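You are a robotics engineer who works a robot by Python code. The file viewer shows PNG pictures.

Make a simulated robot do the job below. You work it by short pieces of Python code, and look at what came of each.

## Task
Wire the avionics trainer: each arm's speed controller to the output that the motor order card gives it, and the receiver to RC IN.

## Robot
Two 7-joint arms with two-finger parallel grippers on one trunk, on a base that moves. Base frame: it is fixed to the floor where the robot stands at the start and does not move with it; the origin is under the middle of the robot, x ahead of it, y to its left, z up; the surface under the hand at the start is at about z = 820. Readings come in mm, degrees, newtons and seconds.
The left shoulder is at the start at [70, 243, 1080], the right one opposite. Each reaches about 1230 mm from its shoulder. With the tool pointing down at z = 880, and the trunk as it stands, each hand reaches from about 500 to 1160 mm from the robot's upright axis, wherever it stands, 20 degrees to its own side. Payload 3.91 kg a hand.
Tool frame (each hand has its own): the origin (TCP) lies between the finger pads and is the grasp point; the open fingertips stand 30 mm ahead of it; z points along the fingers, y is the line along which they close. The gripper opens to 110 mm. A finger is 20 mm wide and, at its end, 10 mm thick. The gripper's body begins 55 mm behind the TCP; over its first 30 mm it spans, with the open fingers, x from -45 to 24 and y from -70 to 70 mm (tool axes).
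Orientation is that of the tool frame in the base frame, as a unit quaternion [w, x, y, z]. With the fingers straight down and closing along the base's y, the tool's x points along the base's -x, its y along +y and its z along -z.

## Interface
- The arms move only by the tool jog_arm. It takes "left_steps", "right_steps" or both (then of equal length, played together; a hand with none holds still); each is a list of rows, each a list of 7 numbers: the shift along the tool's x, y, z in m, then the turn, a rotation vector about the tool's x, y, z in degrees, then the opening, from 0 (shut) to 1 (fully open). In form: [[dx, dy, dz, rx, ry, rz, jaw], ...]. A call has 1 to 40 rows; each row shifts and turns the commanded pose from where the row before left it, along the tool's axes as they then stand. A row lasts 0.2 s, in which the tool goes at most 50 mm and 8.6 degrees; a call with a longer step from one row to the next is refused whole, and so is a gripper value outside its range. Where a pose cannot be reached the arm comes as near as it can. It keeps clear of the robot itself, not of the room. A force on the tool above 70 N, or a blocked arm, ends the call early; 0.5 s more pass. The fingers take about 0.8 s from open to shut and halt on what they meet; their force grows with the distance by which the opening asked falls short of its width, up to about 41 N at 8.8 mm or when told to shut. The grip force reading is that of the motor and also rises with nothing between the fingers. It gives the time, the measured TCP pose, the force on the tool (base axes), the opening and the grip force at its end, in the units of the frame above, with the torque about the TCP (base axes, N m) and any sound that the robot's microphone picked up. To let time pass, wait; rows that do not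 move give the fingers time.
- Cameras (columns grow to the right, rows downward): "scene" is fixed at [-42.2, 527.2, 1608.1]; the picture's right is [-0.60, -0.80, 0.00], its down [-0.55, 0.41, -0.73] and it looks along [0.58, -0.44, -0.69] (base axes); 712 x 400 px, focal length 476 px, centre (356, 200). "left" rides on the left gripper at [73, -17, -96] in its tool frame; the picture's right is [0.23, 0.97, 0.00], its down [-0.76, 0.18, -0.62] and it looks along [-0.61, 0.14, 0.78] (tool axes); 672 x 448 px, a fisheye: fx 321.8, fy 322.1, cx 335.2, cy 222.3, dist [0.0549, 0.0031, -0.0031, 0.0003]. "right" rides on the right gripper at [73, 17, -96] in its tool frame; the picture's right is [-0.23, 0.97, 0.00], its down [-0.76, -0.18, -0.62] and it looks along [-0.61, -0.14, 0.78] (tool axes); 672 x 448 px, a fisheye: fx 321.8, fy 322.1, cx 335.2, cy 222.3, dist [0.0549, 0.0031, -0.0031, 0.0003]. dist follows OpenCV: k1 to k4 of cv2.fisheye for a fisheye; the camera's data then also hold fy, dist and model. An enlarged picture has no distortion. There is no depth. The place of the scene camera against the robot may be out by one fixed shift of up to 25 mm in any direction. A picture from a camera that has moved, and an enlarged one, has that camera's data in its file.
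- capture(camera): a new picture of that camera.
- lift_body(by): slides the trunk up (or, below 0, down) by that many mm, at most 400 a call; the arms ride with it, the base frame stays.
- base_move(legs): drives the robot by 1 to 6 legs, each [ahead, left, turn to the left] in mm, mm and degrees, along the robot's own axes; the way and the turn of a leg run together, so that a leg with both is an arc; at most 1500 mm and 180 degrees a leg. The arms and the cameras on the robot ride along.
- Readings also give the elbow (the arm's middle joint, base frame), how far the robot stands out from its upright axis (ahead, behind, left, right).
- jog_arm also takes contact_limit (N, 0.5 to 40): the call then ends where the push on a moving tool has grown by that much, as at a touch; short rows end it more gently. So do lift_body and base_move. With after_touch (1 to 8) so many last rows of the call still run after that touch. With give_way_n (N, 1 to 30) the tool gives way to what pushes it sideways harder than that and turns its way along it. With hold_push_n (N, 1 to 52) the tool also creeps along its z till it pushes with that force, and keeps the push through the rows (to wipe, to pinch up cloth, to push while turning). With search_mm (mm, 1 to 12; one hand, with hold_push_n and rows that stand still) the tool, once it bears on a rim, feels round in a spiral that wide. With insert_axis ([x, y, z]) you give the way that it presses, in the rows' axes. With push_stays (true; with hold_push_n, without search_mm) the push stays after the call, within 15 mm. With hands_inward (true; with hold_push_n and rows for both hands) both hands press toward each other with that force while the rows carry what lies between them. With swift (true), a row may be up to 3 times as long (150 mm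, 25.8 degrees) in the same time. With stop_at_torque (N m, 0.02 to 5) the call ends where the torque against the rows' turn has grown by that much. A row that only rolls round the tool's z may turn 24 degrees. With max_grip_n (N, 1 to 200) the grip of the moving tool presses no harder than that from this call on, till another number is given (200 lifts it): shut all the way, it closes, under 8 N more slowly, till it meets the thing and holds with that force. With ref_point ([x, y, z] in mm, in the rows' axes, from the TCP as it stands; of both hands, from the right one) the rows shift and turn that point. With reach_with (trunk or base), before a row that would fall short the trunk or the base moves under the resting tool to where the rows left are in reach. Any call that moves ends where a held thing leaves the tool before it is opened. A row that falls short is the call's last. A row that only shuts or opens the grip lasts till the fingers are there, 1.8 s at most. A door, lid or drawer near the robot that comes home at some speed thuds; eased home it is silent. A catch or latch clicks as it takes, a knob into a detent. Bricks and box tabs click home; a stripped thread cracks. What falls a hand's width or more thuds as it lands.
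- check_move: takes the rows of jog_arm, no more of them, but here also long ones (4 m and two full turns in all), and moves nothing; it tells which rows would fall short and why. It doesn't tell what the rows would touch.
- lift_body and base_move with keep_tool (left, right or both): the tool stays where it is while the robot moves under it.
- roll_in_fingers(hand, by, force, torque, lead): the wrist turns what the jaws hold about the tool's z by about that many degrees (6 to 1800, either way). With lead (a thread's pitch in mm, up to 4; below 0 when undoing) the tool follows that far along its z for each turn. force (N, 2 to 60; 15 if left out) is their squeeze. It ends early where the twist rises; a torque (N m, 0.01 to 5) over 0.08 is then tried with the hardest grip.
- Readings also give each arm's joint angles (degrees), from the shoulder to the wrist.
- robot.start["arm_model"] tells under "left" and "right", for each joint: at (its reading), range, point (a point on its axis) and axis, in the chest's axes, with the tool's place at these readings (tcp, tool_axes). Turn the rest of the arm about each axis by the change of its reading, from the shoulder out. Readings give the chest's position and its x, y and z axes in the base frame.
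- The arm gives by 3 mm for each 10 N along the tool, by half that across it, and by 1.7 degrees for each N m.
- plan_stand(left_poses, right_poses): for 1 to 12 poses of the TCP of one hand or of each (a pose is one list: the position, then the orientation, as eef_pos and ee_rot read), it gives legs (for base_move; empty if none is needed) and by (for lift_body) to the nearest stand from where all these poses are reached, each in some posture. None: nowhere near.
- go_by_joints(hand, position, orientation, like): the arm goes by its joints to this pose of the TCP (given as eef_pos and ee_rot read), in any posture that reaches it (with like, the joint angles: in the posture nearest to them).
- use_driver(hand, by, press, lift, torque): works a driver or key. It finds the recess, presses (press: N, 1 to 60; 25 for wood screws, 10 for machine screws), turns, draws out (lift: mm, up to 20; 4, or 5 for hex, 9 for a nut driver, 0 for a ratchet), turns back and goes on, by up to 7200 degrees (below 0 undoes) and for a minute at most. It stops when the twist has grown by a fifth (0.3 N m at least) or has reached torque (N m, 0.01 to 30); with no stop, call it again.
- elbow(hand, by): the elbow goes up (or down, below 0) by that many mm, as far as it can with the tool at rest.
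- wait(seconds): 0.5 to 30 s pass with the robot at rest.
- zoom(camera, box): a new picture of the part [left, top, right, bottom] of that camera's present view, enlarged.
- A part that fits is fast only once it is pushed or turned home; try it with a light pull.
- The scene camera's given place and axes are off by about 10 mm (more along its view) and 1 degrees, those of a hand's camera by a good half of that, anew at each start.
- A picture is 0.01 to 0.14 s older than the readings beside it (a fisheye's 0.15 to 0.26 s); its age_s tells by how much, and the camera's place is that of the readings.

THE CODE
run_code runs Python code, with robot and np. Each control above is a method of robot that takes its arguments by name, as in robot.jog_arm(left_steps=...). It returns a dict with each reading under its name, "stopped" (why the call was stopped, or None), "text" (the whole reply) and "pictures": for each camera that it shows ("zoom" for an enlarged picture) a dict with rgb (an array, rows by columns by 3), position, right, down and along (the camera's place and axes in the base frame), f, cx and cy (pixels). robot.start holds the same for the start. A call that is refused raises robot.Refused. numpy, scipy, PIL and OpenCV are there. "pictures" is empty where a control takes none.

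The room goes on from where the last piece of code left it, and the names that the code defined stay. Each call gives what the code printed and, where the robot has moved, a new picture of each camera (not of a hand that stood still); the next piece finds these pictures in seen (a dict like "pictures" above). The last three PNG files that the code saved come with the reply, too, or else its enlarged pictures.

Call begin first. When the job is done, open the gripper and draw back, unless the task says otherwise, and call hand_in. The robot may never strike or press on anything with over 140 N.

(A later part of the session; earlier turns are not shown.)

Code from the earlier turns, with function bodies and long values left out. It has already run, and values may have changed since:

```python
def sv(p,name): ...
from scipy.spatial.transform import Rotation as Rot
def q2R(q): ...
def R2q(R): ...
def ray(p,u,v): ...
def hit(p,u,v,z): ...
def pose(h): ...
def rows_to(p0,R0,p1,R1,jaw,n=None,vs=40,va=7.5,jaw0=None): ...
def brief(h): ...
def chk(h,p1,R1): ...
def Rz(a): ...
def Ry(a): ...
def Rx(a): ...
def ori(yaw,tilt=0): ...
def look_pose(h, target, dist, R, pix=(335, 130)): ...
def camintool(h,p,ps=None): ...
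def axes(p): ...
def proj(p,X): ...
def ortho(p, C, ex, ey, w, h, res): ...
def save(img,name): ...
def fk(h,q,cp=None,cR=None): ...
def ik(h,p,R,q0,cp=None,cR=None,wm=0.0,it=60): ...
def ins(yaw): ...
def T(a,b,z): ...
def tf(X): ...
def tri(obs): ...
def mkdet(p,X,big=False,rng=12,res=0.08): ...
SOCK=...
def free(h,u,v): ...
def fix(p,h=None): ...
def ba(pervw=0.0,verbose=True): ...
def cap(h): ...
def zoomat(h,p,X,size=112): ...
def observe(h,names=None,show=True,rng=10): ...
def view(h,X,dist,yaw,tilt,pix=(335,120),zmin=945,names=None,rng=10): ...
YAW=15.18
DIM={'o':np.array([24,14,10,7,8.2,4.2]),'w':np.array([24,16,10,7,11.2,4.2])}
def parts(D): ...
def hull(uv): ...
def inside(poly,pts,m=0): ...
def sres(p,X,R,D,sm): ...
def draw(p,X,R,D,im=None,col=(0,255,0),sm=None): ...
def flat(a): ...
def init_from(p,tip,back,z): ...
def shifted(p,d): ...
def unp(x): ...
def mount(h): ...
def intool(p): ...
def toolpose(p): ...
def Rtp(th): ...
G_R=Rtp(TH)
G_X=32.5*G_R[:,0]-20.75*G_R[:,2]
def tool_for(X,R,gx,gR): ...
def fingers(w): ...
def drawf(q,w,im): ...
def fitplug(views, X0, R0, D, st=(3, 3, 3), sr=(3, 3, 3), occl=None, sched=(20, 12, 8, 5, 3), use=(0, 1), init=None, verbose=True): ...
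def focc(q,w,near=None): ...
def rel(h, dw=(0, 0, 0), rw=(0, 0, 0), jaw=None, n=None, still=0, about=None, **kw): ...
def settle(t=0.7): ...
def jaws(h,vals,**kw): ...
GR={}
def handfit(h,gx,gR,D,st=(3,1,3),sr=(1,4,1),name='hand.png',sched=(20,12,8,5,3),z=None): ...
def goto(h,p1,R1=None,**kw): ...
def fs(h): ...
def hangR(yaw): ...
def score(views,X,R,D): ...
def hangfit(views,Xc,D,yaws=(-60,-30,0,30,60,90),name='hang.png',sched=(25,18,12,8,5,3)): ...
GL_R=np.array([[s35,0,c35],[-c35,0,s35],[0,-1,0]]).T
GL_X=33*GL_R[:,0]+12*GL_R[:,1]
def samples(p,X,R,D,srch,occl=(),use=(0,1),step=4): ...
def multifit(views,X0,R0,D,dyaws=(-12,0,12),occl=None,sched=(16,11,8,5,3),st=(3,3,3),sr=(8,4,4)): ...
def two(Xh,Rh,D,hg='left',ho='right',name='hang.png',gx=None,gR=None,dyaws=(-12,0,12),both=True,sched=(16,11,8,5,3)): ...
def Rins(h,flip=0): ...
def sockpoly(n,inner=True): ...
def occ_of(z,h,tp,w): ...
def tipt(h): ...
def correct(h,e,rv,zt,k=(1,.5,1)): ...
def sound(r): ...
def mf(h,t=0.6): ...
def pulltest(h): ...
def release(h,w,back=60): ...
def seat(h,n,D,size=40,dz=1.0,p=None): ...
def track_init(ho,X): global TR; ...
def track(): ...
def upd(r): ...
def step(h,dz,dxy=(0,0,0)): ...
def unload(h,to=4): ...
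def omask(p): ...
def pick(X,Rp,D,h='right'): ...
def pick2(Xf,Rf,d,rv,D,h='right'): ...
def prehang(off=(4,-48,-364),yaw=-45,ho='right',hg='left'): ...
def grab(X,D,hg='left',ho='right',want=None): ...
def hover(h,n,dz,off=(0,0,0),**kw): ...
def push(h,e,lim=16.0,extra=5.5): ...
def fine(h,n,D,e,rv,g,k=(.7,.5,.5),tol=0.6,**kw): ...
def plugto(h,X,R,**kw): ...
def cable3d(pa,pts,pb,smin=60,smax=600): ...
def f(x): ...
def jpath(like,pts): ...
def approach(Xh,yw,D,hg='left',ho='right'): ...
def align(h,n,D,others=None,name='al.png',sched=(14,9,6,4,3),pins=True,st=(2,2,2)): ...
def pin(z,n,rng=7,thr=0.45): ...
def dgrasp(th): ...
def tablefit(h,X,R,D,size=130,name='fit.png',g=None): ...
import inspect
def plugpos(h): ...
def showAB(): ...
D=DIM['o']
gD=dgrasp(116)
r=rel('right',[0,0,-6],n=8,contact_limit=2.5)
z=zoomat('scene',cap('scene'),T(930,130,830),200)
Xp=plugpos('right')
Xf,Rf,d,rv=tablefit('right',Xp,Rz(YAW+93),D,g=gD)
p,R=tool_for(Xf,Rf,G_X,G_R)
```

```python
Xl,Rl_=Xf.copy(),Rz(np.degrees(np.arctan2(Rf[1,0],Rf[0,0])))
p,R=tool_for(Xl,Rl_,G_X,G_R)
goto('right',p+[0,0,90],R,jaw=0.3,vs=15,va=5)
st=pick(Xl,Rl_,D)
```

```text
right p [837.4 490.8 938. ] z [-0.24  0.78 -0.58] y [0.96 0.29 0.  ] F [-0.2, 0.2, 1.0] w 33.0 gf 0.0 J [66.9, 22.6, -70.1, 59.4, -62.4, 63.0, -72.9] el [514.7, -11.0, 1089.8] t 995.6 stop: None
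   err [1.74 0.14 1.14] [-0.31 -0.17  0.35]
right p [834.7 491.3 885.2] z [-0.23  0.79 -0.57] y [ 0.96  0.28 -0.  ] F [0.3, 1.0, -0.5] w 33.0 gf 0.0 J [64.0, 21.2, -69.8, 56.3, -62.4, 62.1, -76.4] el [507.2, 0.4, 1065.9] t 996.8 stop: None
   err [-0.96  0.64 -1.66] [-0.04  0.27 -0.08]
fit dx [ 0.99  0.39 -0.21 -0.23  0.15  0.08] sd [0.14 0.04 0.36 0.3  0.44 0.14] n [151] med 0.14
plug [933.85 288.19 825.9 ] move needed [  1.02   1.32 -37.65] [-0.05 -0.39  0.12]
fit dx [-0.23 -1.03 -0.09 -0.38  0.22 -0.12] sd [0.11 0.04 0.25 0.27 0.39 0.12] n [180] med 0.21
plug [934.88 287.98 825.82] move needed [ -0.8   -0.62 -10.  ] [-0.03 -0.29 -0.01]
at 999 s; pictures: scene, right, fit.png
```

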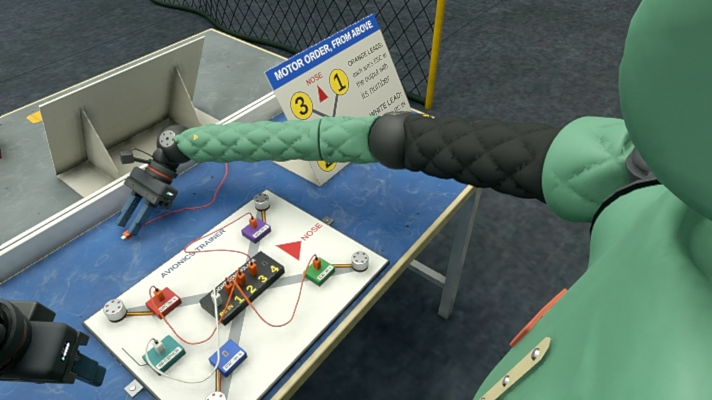

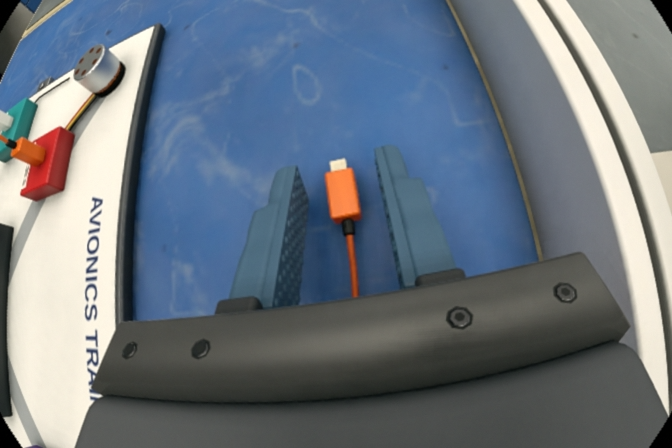

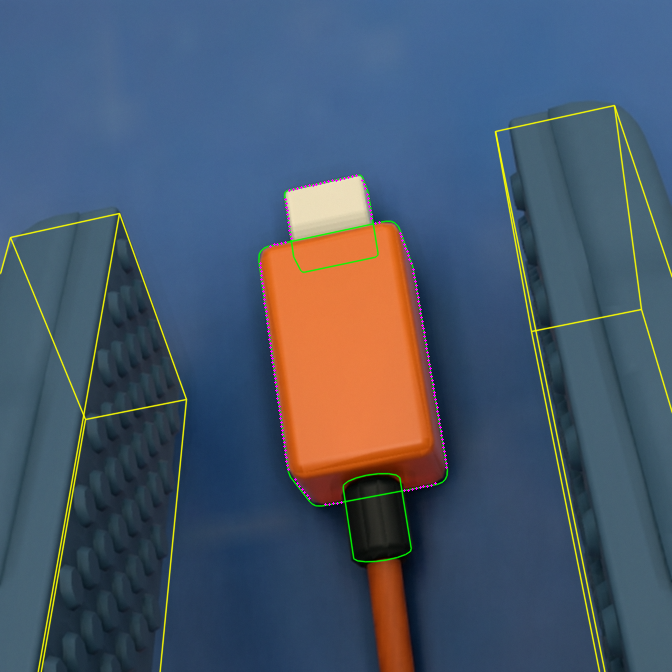

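```python
pick2(*st,D)
```

```text
None
fit dx [ 0.44 -0.51 -0.09  0.04  0.04  0.16] sd [0.12 0.04 0.24 0.27 0.37 0.11] n [188] med 0.16
plug [935.39 288.43 825.73] move needed [ 0.01  0.16 -1.2 ] [-0.11 -0.3   0.04]
None
fit dx [ 0.78  0.49 -0.44  0.07 -0.   -0.06] sd [0.12 0.03 0.23 0.27 0.36 0.11] n [193] med 0.13
plug [934.88 289.2  825.28] move needed [-0.19  0.19  1.03] [-0.16 -0.25  0.03]
right p [835.7 492.1 847.3] z [-0.23  0.78 -0.58] y [0.96 0.28 0.  ] F [0.1, -0.2, 0.9] w 12.6 gf 36.6 J [62.3, 19.5, -69.6, 52.6, -62.5, 61.8, -80.3] el [500.0, 15.4, 1051.8] t 1005.8 stop: None
right p [835.6 493.  872.5] z [-0.23  0.78 -0.57] y [0.96 0.29 0.  ] F [-0.4, -0.3, 0.4] w 12.6 gf 37.0 J [63.3, 20.5, -69.6, 55.0, -62.7, 61.9, -78.0] el [502.9, 5.6, 1058.7] t 1007.7 stop: None
fit dx [ 0.23 -0.67  0.15  0.28 -0.48 -0.03] sd [0.12 0.04 0.24 0.39 0.43 0.14] n [99] med 0.10
in tool [ 1.89  0.67 38.63] a [0.58  0.    0.814] theta 35.5
at 1008 s; pictures: scene, right, fit.png, hand.png
```

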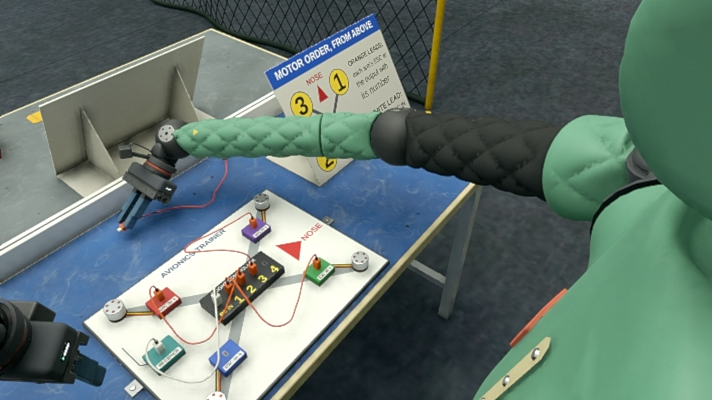

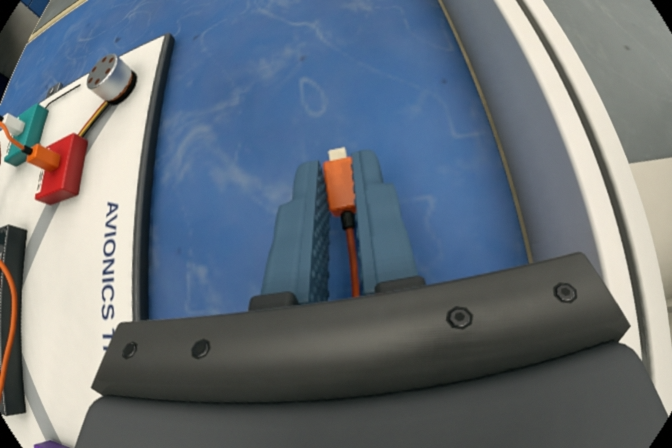

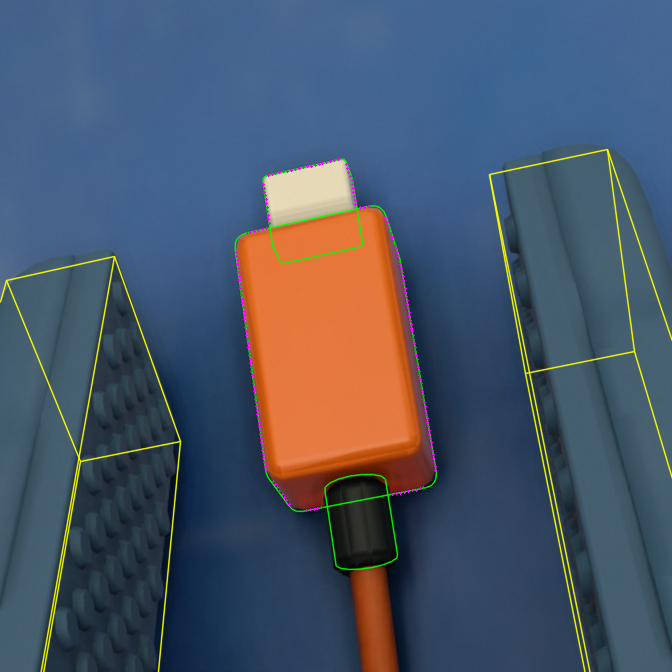

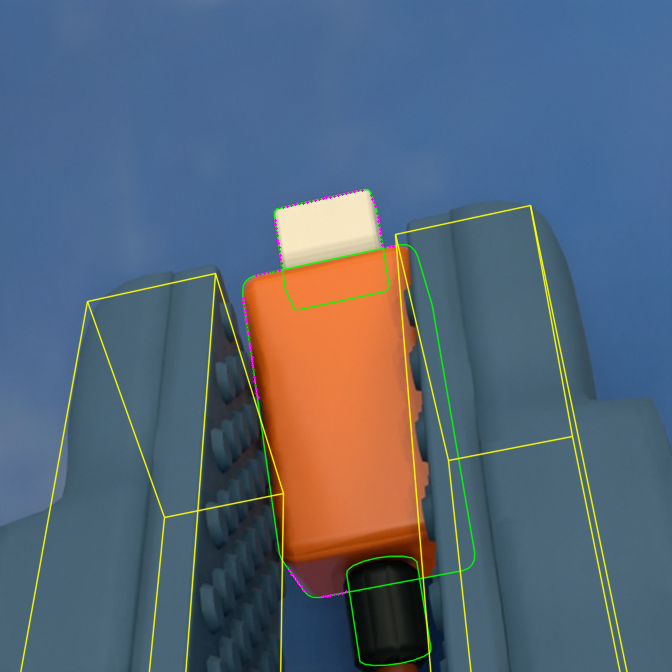

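```python
goto('right',T(930,230,1000),ori(YAW-90,-30),vs=18,va=4)
goto('right',T(920,170,1130),ori(YAW-90,-15),vs=18,va=4)
goto('right',T(905,160,1250),ori(YAW-90,-10),vs=14)
goto('right',T(880,170,1355),ori(YAW-90,-10),vs=14);settle(1)
```

```text
right p [836.4 465.2 999.1] z [-0.13  0.48 -0.87] y [0.97 0.26 0.  ] F [-0.8, 0.2, 0.4] w 12.6 gf 36.6 J [79.7, 25.1, -83.3, 66.8, -76.0, 69.0, -54.0] el [539.2, -24.0, 1194.1] t 1009.9 stop: None
   err [-0.92 -0.3  -0.9 ] [-0.15 -0.1  -0.14]
right p [ 841.4  404.2 1129.9] z [-0.06  0.25 -0.96] y [0.97 0.26 0.01] F [0.2, 0.2, -1.2] w 12.6 gf 36.7 J [90.8, 28.1, -86.6, 71.1, -79.8, 82.8, -47.8] el [544.6, -48.5, 1286.0] t 1012.2 stop: None
   err [-1.98 -0.77 -0.1 ] [ 0.3  -0.31 -0.06]
right p [ 832.2  392.8 1250.7] z [-0.05  0.16 -0.99] y [ 0.97  0.26 -0.  ] F [-0.1, -0.4, 0.6] w 12.6 gf 37.0 J [99.3, 27.1, -87.0, 70.1, -77.6, 92.5, -45.9] el [540.2, -42.6, 1360.4] t 1014.5 stop: None
   err [0.67 1.41 0.7 ] [-0.27  0.04 -0.24]
right p [ 804.9  393.3 1355.2] z [-0.04  0.17 -0.98] y [0.96 0.27 0.  ] F [0.6, 0.6, 0.1] w 12.6 gf 36.6 J [104.6, 26.8, -84.1, 70.4, -74.8, 98.2, -44.0] el [529.5, -42.8, 1410.3] t 1017.1 stop: None
   err [ 0.12 -1.2   0.2 ] [ 0.09 -0.13  0.4 ]
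at 1018 s; pictures: scene, right
```

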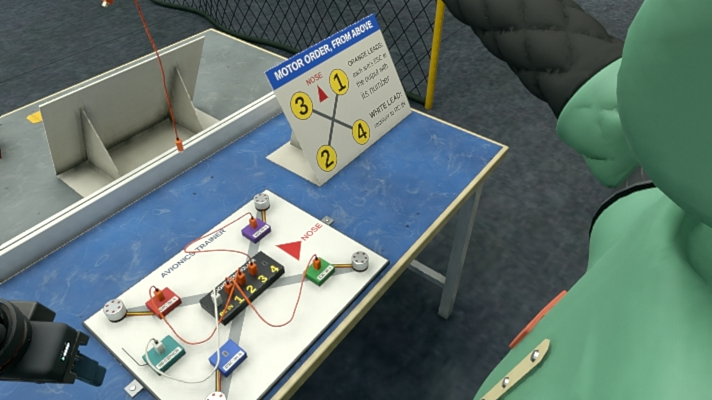

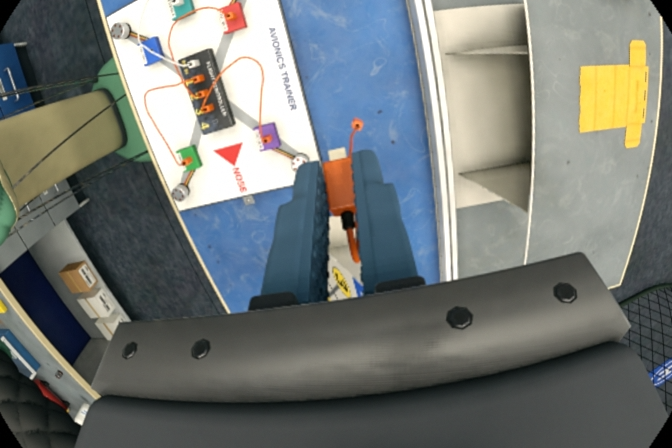

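```python
goto('right',T(655,225,1360),ori(YAW-90,-10),vs=14)
for yw_ in (-135,-180,-225,-268):
    off=48*np.array([np.cos(np.radians(yw_)),np.sin(np.radians(yw_))])
    goto('right',T(655-off[0],180-off[1],1358),ori(YAW+yw_,-10),vs=12,va=4)
settle(2)
z,zr,Xe=prehang(off=(0,45,-366),yaw=-45)
```

```text
right p [ 573.1  388.  1358.1] z [-0.05  0.17 -0.98] y [0.96 0.26 0.  ] F [-0.3, -0.4, 0.5] w 12.6 gf 36.5 J [106.8, 35.9, -81.5, 104.6, -68.9, 94.1, -18.2] el [509.6, -129.1, 1422.4] t 1021.9 stop: None
   err [-0.13 -0.66 -1.9 ] [ 0.15 -0.01  0.06]
right p [ 608.4  387.7 1360. ] z [ 0.09  0.15 -0.99] y [ 0.87 -0.5   0.  ] F [0.4, -0.7, 0.8] w 12.6 gf 36.7 J [111.5, 35.7, -87.7, 103.0, -73.8, 91.0, 23.7] el [494.4, -131.2, 1450.7] t 1024.6 stop: None
   err [-0.48  0.82  2.  ] [-0.19 -0.05 -0.06]
right p [ 631.4  357.  1357.9] z [ 0.16  0.05 -0.99] y [ 0.25 -0.97 -0.  ] F [0.6, 0.9, -0.5] w 12.6 gf 36.7 J [115.7, 36.6, -93.4, 102.7, -76.7, 92.8, 66.0] el [484.6, -140.1, 1477.7] t 1027.5 stop: None
   err [ 0.06 -0.8  -0.1 ] [ 0.07  0.17 -0.41]
right p [ 627.2  320.7 1356.4] z [ 0.15 -0.08 -0.98] y [-0.49 -0.87 -0.  ] F [0.1, -0.5, 0.2] w 12.6 gf 36.8 J [120.2, 37.3, -99.1, 103.6, -74.6, 96.7, 108.6] el [468.7, -150.2, 1501.8] t 1030.2 stop: None
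   err [ 0.54 -0.66 -1.6 ] [ 0.14 -0.01  0.28]
right p [ 598.7  300.8 1358.1] z [ 0.05 -0.17 -0.98] y [-0.96 -0.29  0.  ] F [0.3, 0.3, -0.3] w 12.6 gf 36.3 J [124.0, 37.4, -103.5, 105.0, -67.5, 99.7, 151.8] el [453.0, -154.9, 1524.3] t 1033.0 stop: None
   err [-0.49  1.43  0.1 ] [-0.17 -0.   -0.12]
left p [ 512.1  389.1 1025.4] z [ 0.5  -0.28 -0.82] y [0.49 0.87 0.  ] F [0.3, -0.3, 0.4] w 60.6 gf 0.2 J [84.7, 37.6, -96.3, 127.0, 52.6, -62.1, 54.0] el [243.3, 909.3, 1235.1] t 1039.1 stop: None
   err [0.66 1.61 0.3 ] [ 0.16 -0.08  0.35]
at 1043 s; pictures: scene, right, left, pre.png
```

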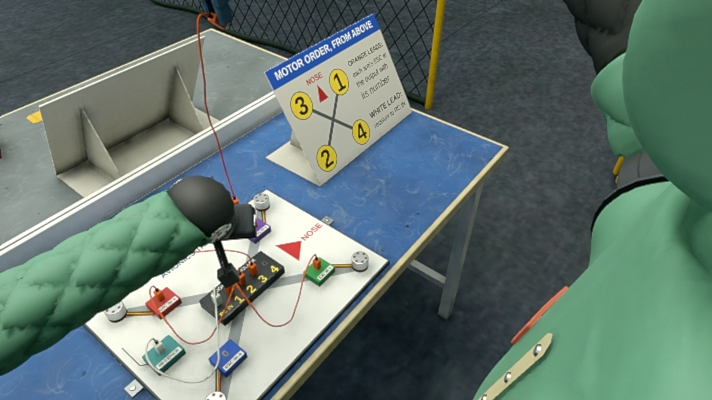

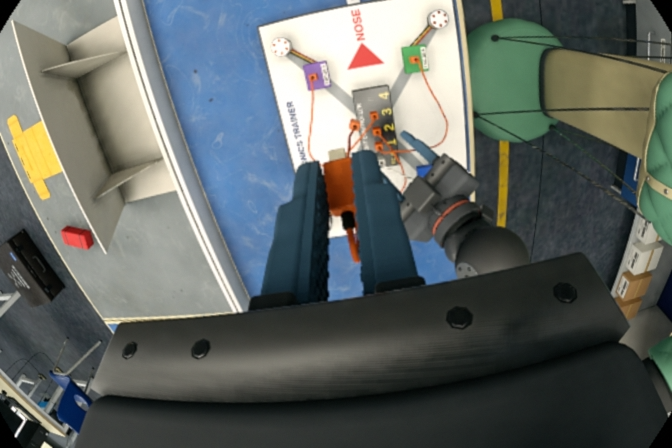

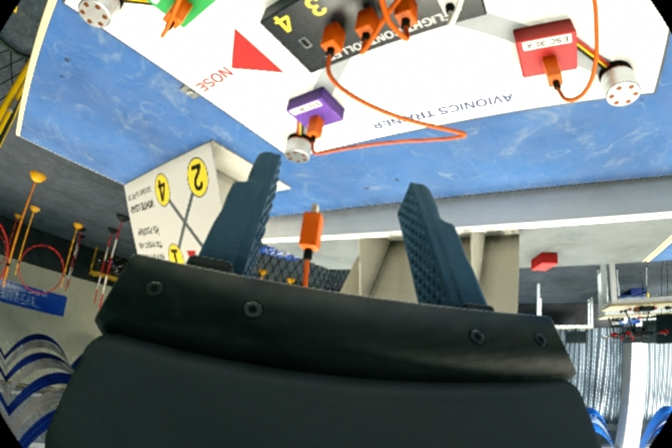

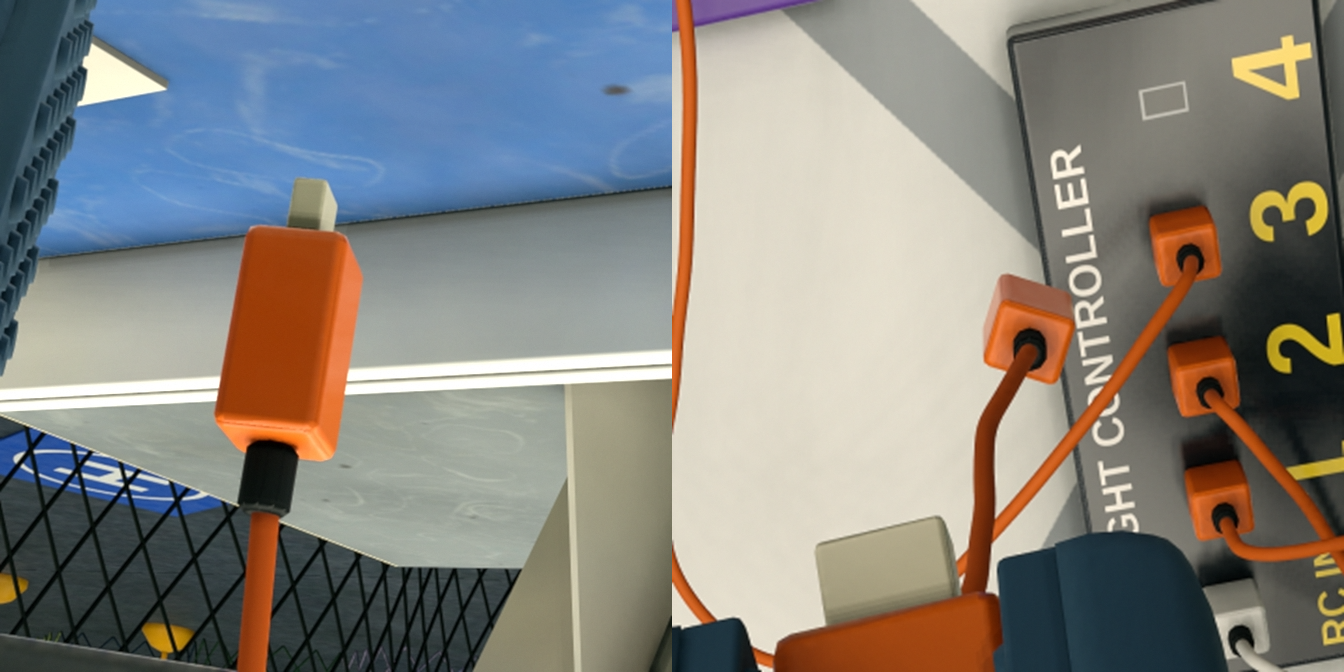

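```python
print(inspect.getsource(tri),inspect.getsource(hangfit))
try:
    Xc=tri([z,zr],[(290,335),(1029-672,328)])
except Exception as ex: print(ex)
print(Xc)
```

```text
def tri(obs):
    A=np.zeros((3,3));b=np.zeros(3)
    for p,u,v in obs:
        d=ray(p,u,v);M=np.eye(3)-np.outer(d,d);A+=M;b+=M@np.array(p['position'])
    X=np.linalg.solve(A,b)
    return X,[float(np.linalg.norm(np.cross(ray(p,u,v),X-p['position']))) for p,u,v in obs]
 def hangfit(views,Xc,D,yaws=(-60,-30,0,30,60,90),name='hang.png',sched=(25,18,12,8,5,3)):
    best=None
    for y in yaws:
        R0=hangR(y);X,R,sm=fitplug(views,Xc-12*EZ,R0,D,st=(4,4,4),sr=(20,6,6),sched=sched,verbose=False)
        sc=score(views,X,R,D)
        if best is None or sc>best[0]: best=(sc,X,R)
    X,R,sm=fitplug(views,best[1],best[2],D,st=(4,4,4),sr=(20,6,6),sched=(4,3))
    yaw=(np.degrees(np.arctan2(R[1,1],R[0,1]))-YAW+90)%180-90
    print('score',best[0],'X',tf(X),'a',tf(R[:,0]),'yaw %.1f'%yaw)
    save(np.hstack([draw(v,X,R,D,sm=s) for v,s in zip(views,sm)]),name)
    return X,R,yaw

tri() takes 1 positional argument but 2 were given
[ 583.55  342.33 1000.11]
at 1043 s; pictures: none, as the robot has not moved
```

```python
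Xc,er=tri([(z,290,335),(zr,1029-672,328)]);print(tf(Xc),er)
Xh,Rh,yw=hangfit([z,zr],Xc,D,yaws=(-60,-45,-30,-15))
```

```text
[ 651.52  175.61 1005.5 ] [0.22862001441631014, 0.22862001441618957]
fit dx [ 0.    0.   -0.    0.01  0.02 -0.04] sd [0.05 0.09 0.04 0.24 0.16 0.32] n [149, 63] med 0.25
score 176 X [651.84 175.44 994.41] a [-0.01  0.01 -1.  ] yaw -26.8
at 1043 s; pictures: hang.png
```

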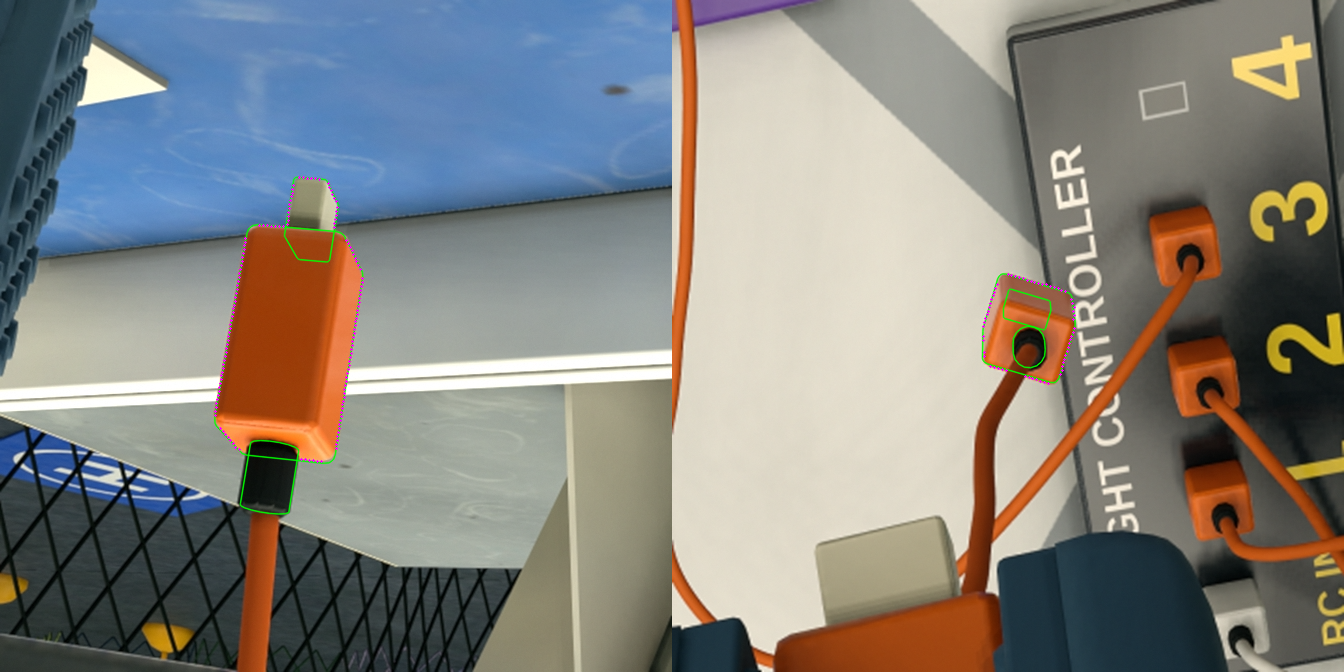

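```python
X,R=approach(Xh,yw,D)
```

```text
left p [ 503.5  356.7 1026.6] z [ 0.56 -0.12 -0.82] y [ 0.21  0.98 -0.  ] F [0.1, 0.6, 0.1] w 54.7 gf 0.1 J [82.4, 31.0, -94.2, 127.9, 45.9, -77.1, 75.3] el [288.1, 868.8, 1216.4] t 1046.9 stop: None
   err [ 0.66  0.15 -0.81] [-0.01  0.39 -0.41]
left p [ 537.6  348.5 1027.1] z [ 0.57 -0.11 -0.82] y [0.2  0.98 0.  ] F [-0.4, 0.3, -0.5] w 49.7 gf 0.0 J [83.2, 29.1, -94.1, 123.8, 46.5, -75.6, 74.1] el [300.5, 852.6, 1222.1] t 1048.5 stop: None
   err [ 0.48 -0.99 -0.31] [ 0.07 -0.35  0.24]
inliers 150 of [170]
X [651.81 174.62 994.86] a [ 0.01 -0.   -1.  ] yaw -29.0 in tool [-17.76   0.68  52.84] need [32.17 -5.44 -0.  ] [ 0.09 -0.47 -2.34]
inliers 168 of [203]
X [653.83 174.3  993.96] a [-0.03  0.   -1.  ] yaw -31.1 in tool [ 8.3   0.61 36.72] need [ 3.41  0.72 -1.55] [ 0.1   1.52 -3.52]
at 1055 s; pictures: scene, left, h0.png, hang.png
```

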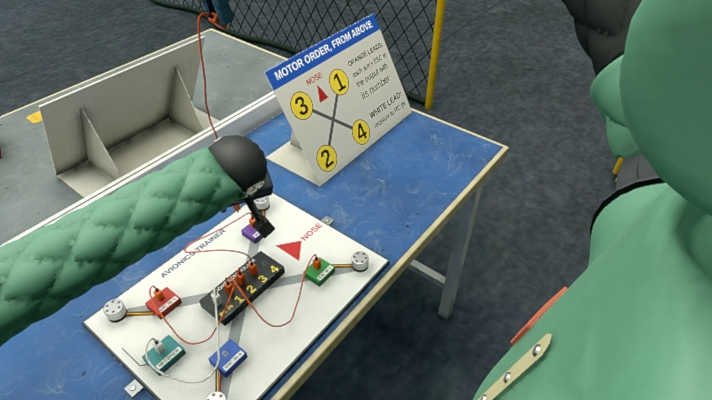

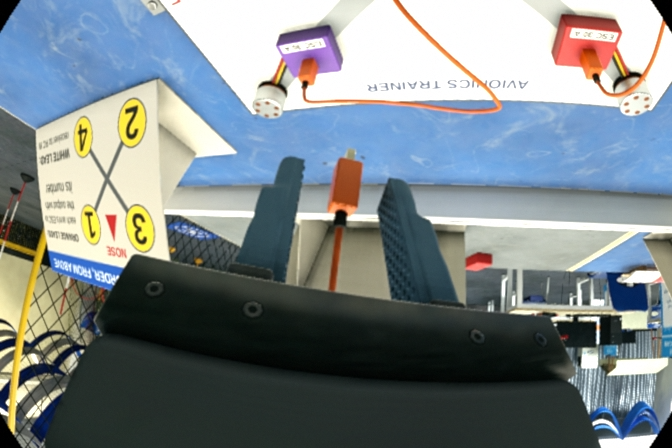

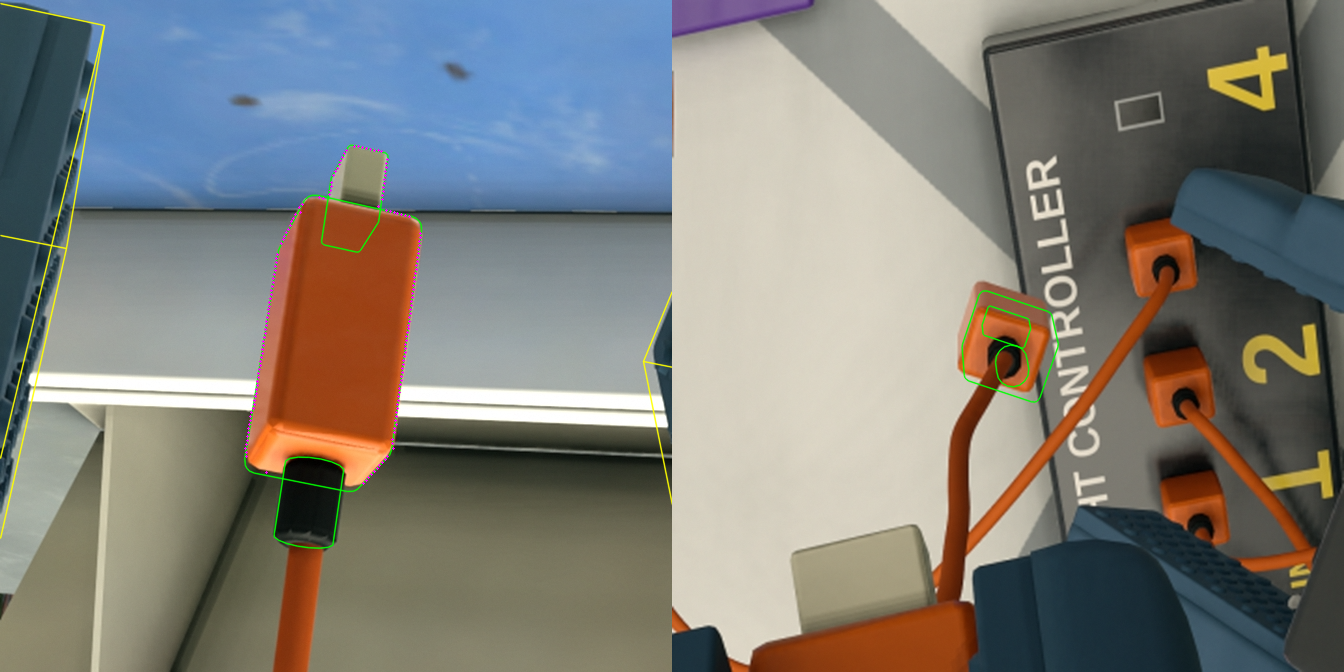

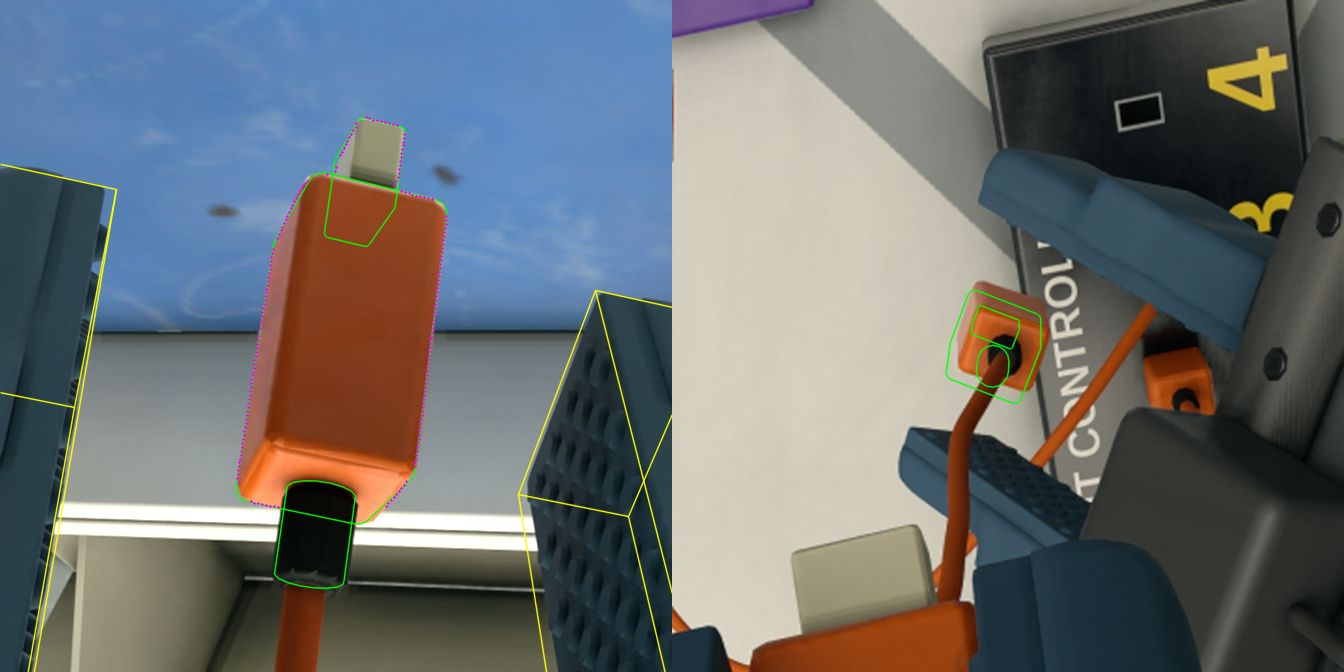

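```python
rel('left',[2.2,0.4,-1.0],n=2)
jaws('left',[0.26,0.18,0.08,0,0,0,0]);settle();brief('left')
GR['left']=handfit('left',GL_X,GL_R,DIM['o'],st=(3,3,1),sr=(.5,.5,2))
```

```text
left p [ 571.4  343.8 1029. ] z [ 0.55 -0.12 -0.82] y [ 0.21  0.98 -0.  ] F [-0.1, -0.1, -0.4] w 10.7 gf 36.5 J [83.7, 27.6, -93.7, 119.0, 49.0, -73.1, 70.5] el [310.0, 844.6, 1223.5] t 1061.0 stop: None
fit dx [-0.52 -2.55  0.67 -0.12  0.06 -0.28] sd [0.28 0.46 0.08 0.4  0.28 0.53] n [74] med 0.38
in tool [10.89 -0.67 32.03] a [0.578 0.001 0.816] theta 35.3
at 1061 s; pictures: scene, left, hand.png
```

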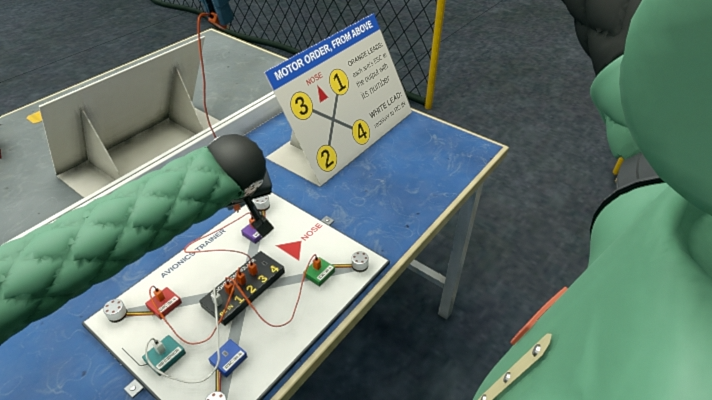

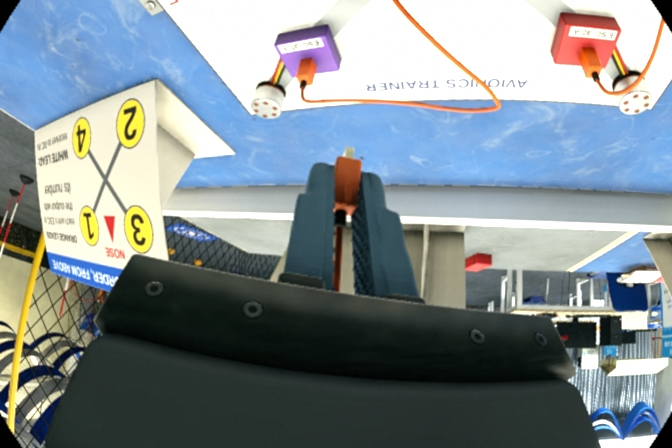

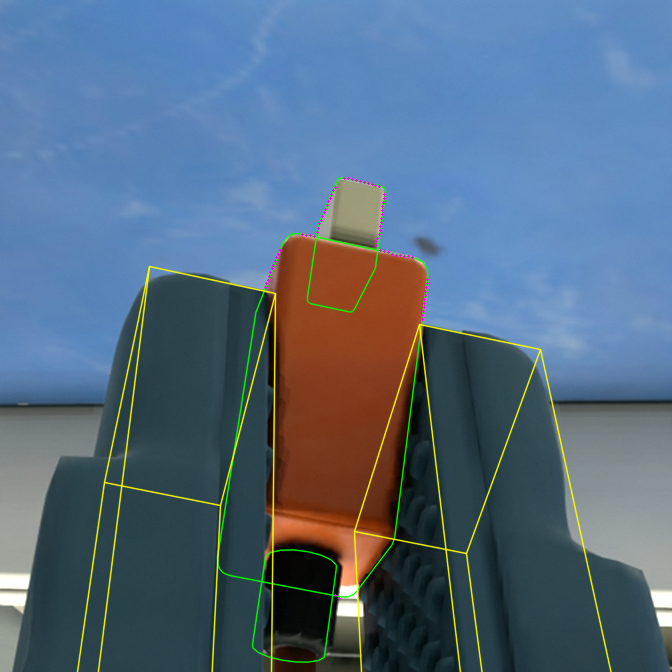

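```python
p,R=pose('right');goto('right',p+T(-20,-20,-100),R,vs=20);showAB()
Rl=Rot.from_euler('z',-45,degrees=True).as_matrix()@Rins('left')
plugto('left',T(590,290,1000),Rl,vs=15,va=5);showAB()
plugto('right',T(616,140,1120),Rins('right'),vs=20,va=5);showAB()
plugto('left',T(570,305,995),Rl,vs=15,va=5)
hover('right','o4',120,vs=15);showAB();settle()
z=zoomat('scene',cap('scene'),T(590,220,930),200);save(z['rgb'],'a.png')
```

```text
right p [ 584.2  277.6 1258.2] z [ 0.05 -0.17 -0.98] y [-0.96 -0.29  0.  ] F [0.0, 0.3, 0.8] w 12.6 gf 36.3 J [120.0, 40.8, -107.3, 112.9, -72.9, 93.5, 155.4] el [461.3, -183.0, 1486.8] t 1063.4 stop: None
   err [-2.03  4.54 -0.2 ] [0. 0. 0.]
A [ 636.1   106.34 1220.49] B [649.78 175.41 994.57] dist 237
left p [ 486.4  440.9 1032.7] z [ 0.5  -0.3  -0.81] y [ 0.51  0.86 -0.  ] F [-0.5, -0.2, -0.1] w 10.7 gf 37.5 J [84.2, 45.0, -95.6, 130.7, 53.9, -59.8, 49.4] el [188.2, 953.9, 1243.1] t 1066.1 stop: None
   err [0.9  1.12 0.26] [-0.19 -0.17 -0.42]
A [ 637.38  107.24 1220.69] B [ 591.17  290.67 1000.31] dist 290
right p [ 565.   275.6 1154.1] z [-0.15  0.56 -0.81] y [-0.96 -0.27 -0.01] F [-0.3, -0.9, 0.1] w 12.6 gf 37.2 J [99.8, 58.0, -98.2, 119.7, -66.2, 57.1, 144.0] el [423.9, -305.5, 1332.2] t 1068.5 stop: None
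   err [ 0.96 -0.87  1.55] [ 0.05 -0.27  0.15]
A [ 616.79  138.9  1121.54] B [ 591.15  288.93 1000.39] dist 195
left p [ 462.2  449.8 1027.3] z [ 0.5  -0.29 -0.82] y [ 0.5   0.87 -0.  ] F [0.4, -0.9, -0.6] w 10.7 gf 37.2 J [84.9, 47.1, -97.3, 133.6, 52.5, -59.7, 51.2] el [171.2, 965.2, 1240.8] t 1070.1 stop: None
   err [-0.07  0.78 -0.14] [-0.07 -0.01  0.11]
right p [ 557.7  300.1 1002.9] z [-0.15  0.56 -0.81] y [-0.97 -0.26 -0.  ] F [0.6, 1.1, 0.3] w 12.6 gf 36.9 J [92.6, 54.2, -105.9, 118.5, -75.5, 46.2, 144.2] el [449.0, -277.4, 1279.1] t 1072.8 stop: None
   err [-0.46 -0.17 -3.58] [ 0.1  -0.03 -0.29]
A [616.2  164.52 970.38] B [570.17 305.64 995.15] dist 150
at 1073 s; pictures: scene, right, left, a.png
```

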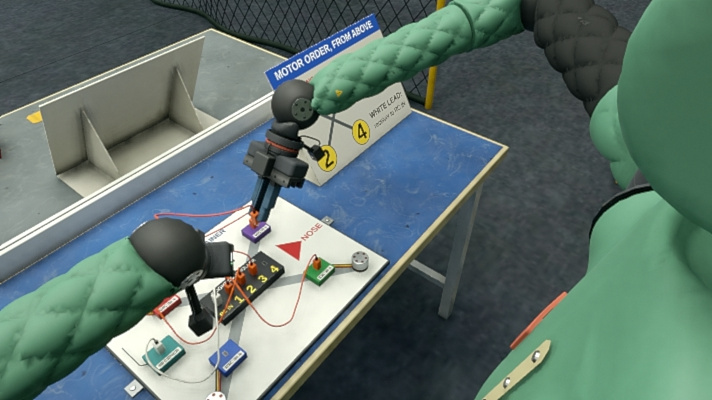

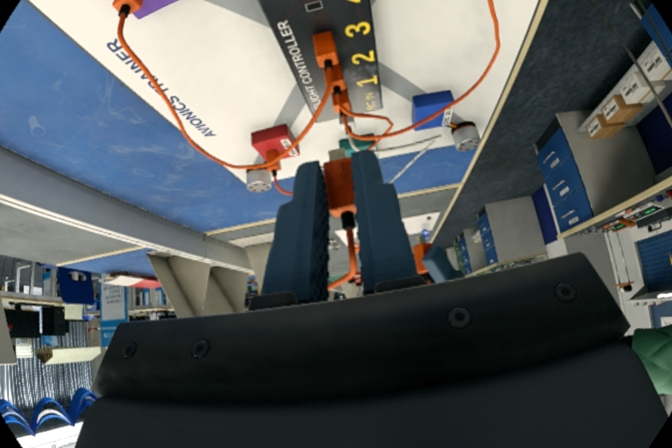

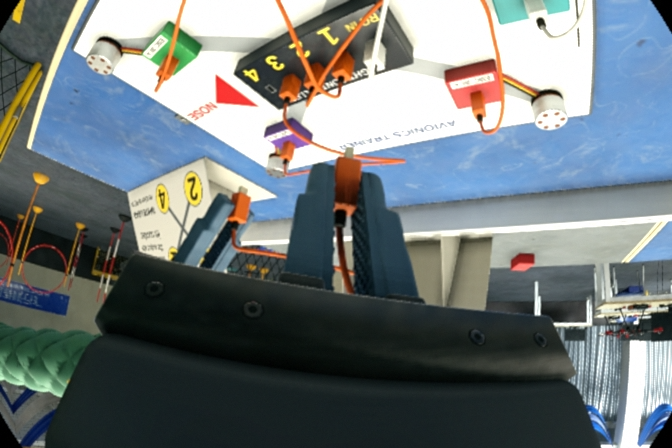

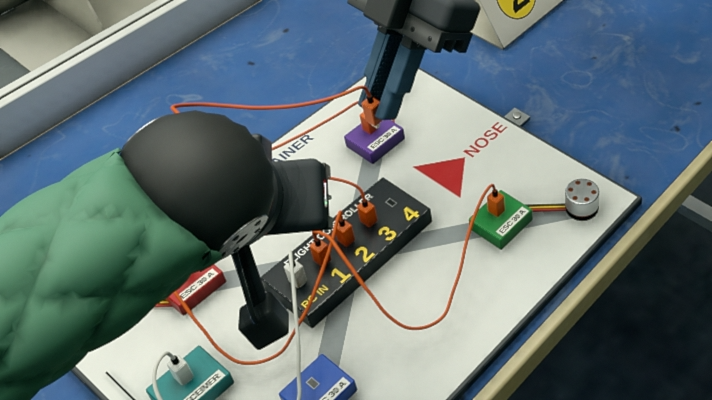

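```python
hover('right','o4',60,(0,-3,0),vs=10);hover('right','o4',18,vs=6);showAB();settle()
e,rv,g=align('right','o4',DIM['o'])
```

```text
right p [561.2 296.7 948.1] z [-0.16  0.56 -0.81] y [-0.96 -0.27  0.  ] F [0.8, 0.4, -0.2] w 12.6 gf 36.6 J [88.2, 53.5, -107.5, 116.2, -77.7, 43.0, 141.2] el [454.7, -274.4, 1255.5] t 1075.6 stop: None
   err [ 2.25 -0.67  1.62] [0.01 0.04 0.25]
right p [556.4 299.8 903.7] z [-0.15  0.56 -0.81] y [-0.97 -0.26  0.  ] F [0.0, 0.4, -0.6] w 12.6 gf 36.9 J [84.9, 52.1, -109.0, 114.4, -80.6, 39.7, 141.1] el [458.7, -264.8, 1238.1] t 1077.6 stop: None
   err [-1.76 -0.47 -0.78] [ 0.2   0.16 -0.33]
A [614.79 164.66 871.23] B [570.2  305.73 995.05] dist 193
pin right o4 shift [-0.32 -0.04  0.02] score 0.82
pin left o4 shift [0.86 0.77 0.21] score 0.97
inliers [63, 42] [84, 68]
tip-socket (e1,e2,z) [-0.28 -0.76 11.59] turn needed (e1,e2,z) [0.28 0.97 0.02] in tool [ 2.35  0.72 37.76] theta 36.0
at 1078 s; pictures: scene, right, al.png
```

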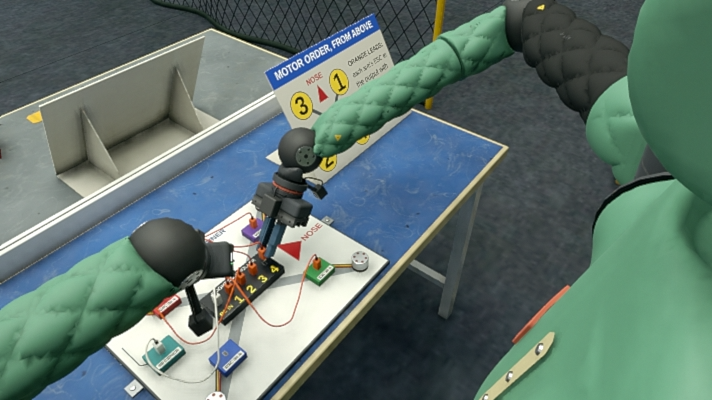

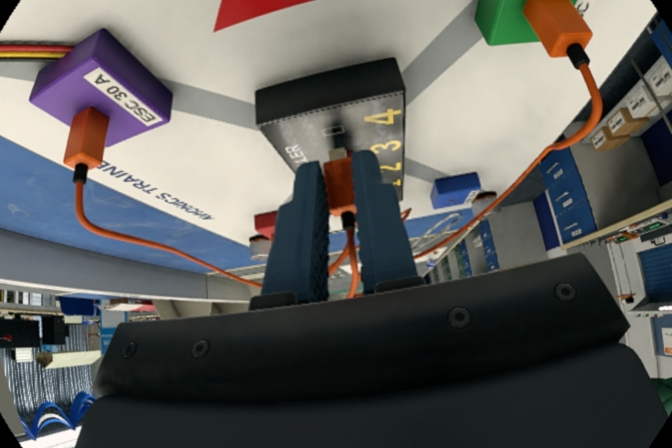

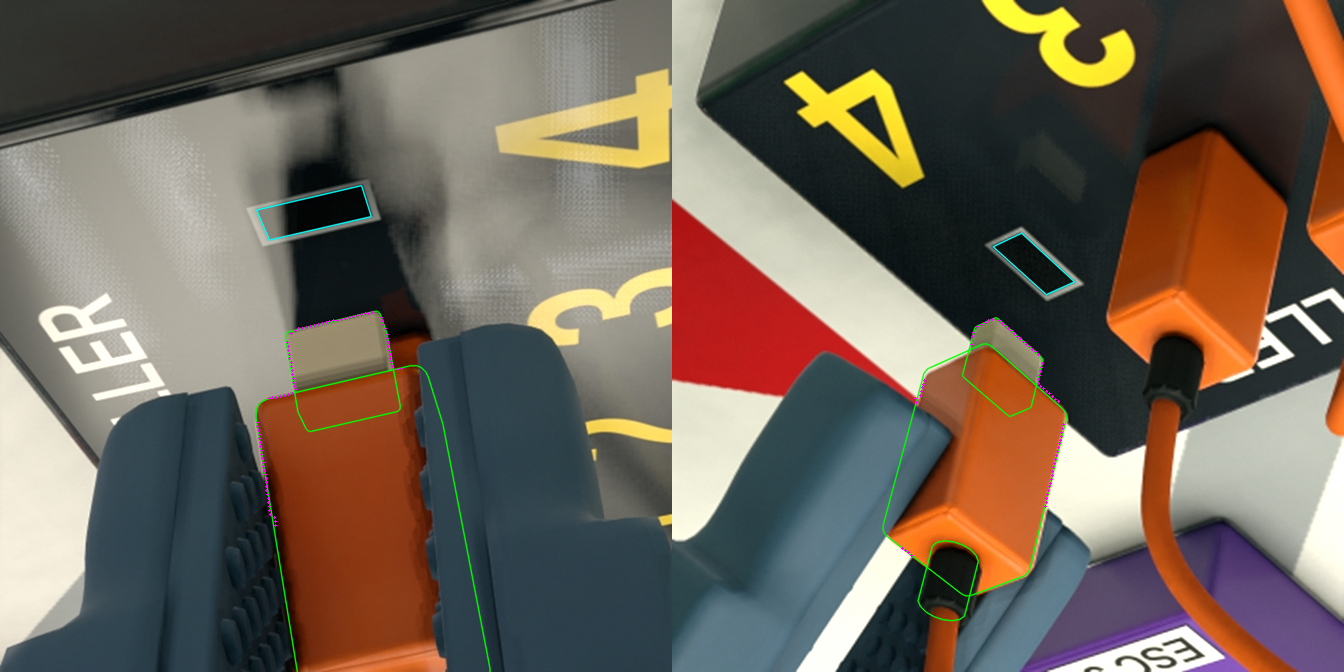

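```python
e,rv,g=fine('right','o4',DIM['o'],e,rv,g)
if np.hypot(*e[:2])<0.7:
    ok=push('right',e);print(ok);brief('right')
    z=zoomat('right',cap('right'),SOCK['o4']+[0,0,8],112);z2=zoomat('left',cap('left'),SOCK['o4']+[0,0,8],64);save(np.hstack([z['rgb'],z2['rgb']]),'a.png')
```

```text
pin right o4 shift [-0.28 -0.02  0.04] score 0.74
pin left o4 shift [0.85 0.77 0.2 ] score 0.85
inliers [81, 51] [88, 69]
tip-socket (e1,e2,z) [ 0.84 -0.6   3.73] turn needed (e1,e2,z) [1.29 0.36 0.64] in tool [ 2.2   0.66 37.96] theta 37.0
pin right o4 shift [-0.38  0.09  0.26] score 0.73
pin left o4 shift [0.87 0.81 0.19] score 0.80
inliers [73, 49] [87, 70]
tip-socket (e1,e2,z) [-0.2   0.97  3.96] turn needed (e1,e2,z) [ 1.01 -0.14  0.79] in tool [ 2.17  0.66 38.01] theta 37.2
pin right o4 shift [-0.52  0.66  1.37] score 0.71
pin left o4 shift [0.87 0.78 0.21] score 0.81
inliers [80, 51] [97, 72]
tip-socket (e1,e2,z) [0.89 0.11 3.02] turn needed (e1,e2,z) [0.65 0.22 0.27] in tool [ 2.15  0.64 38.08] theta 37.1
at 1083 s; pictures: scene, right, al.png
```

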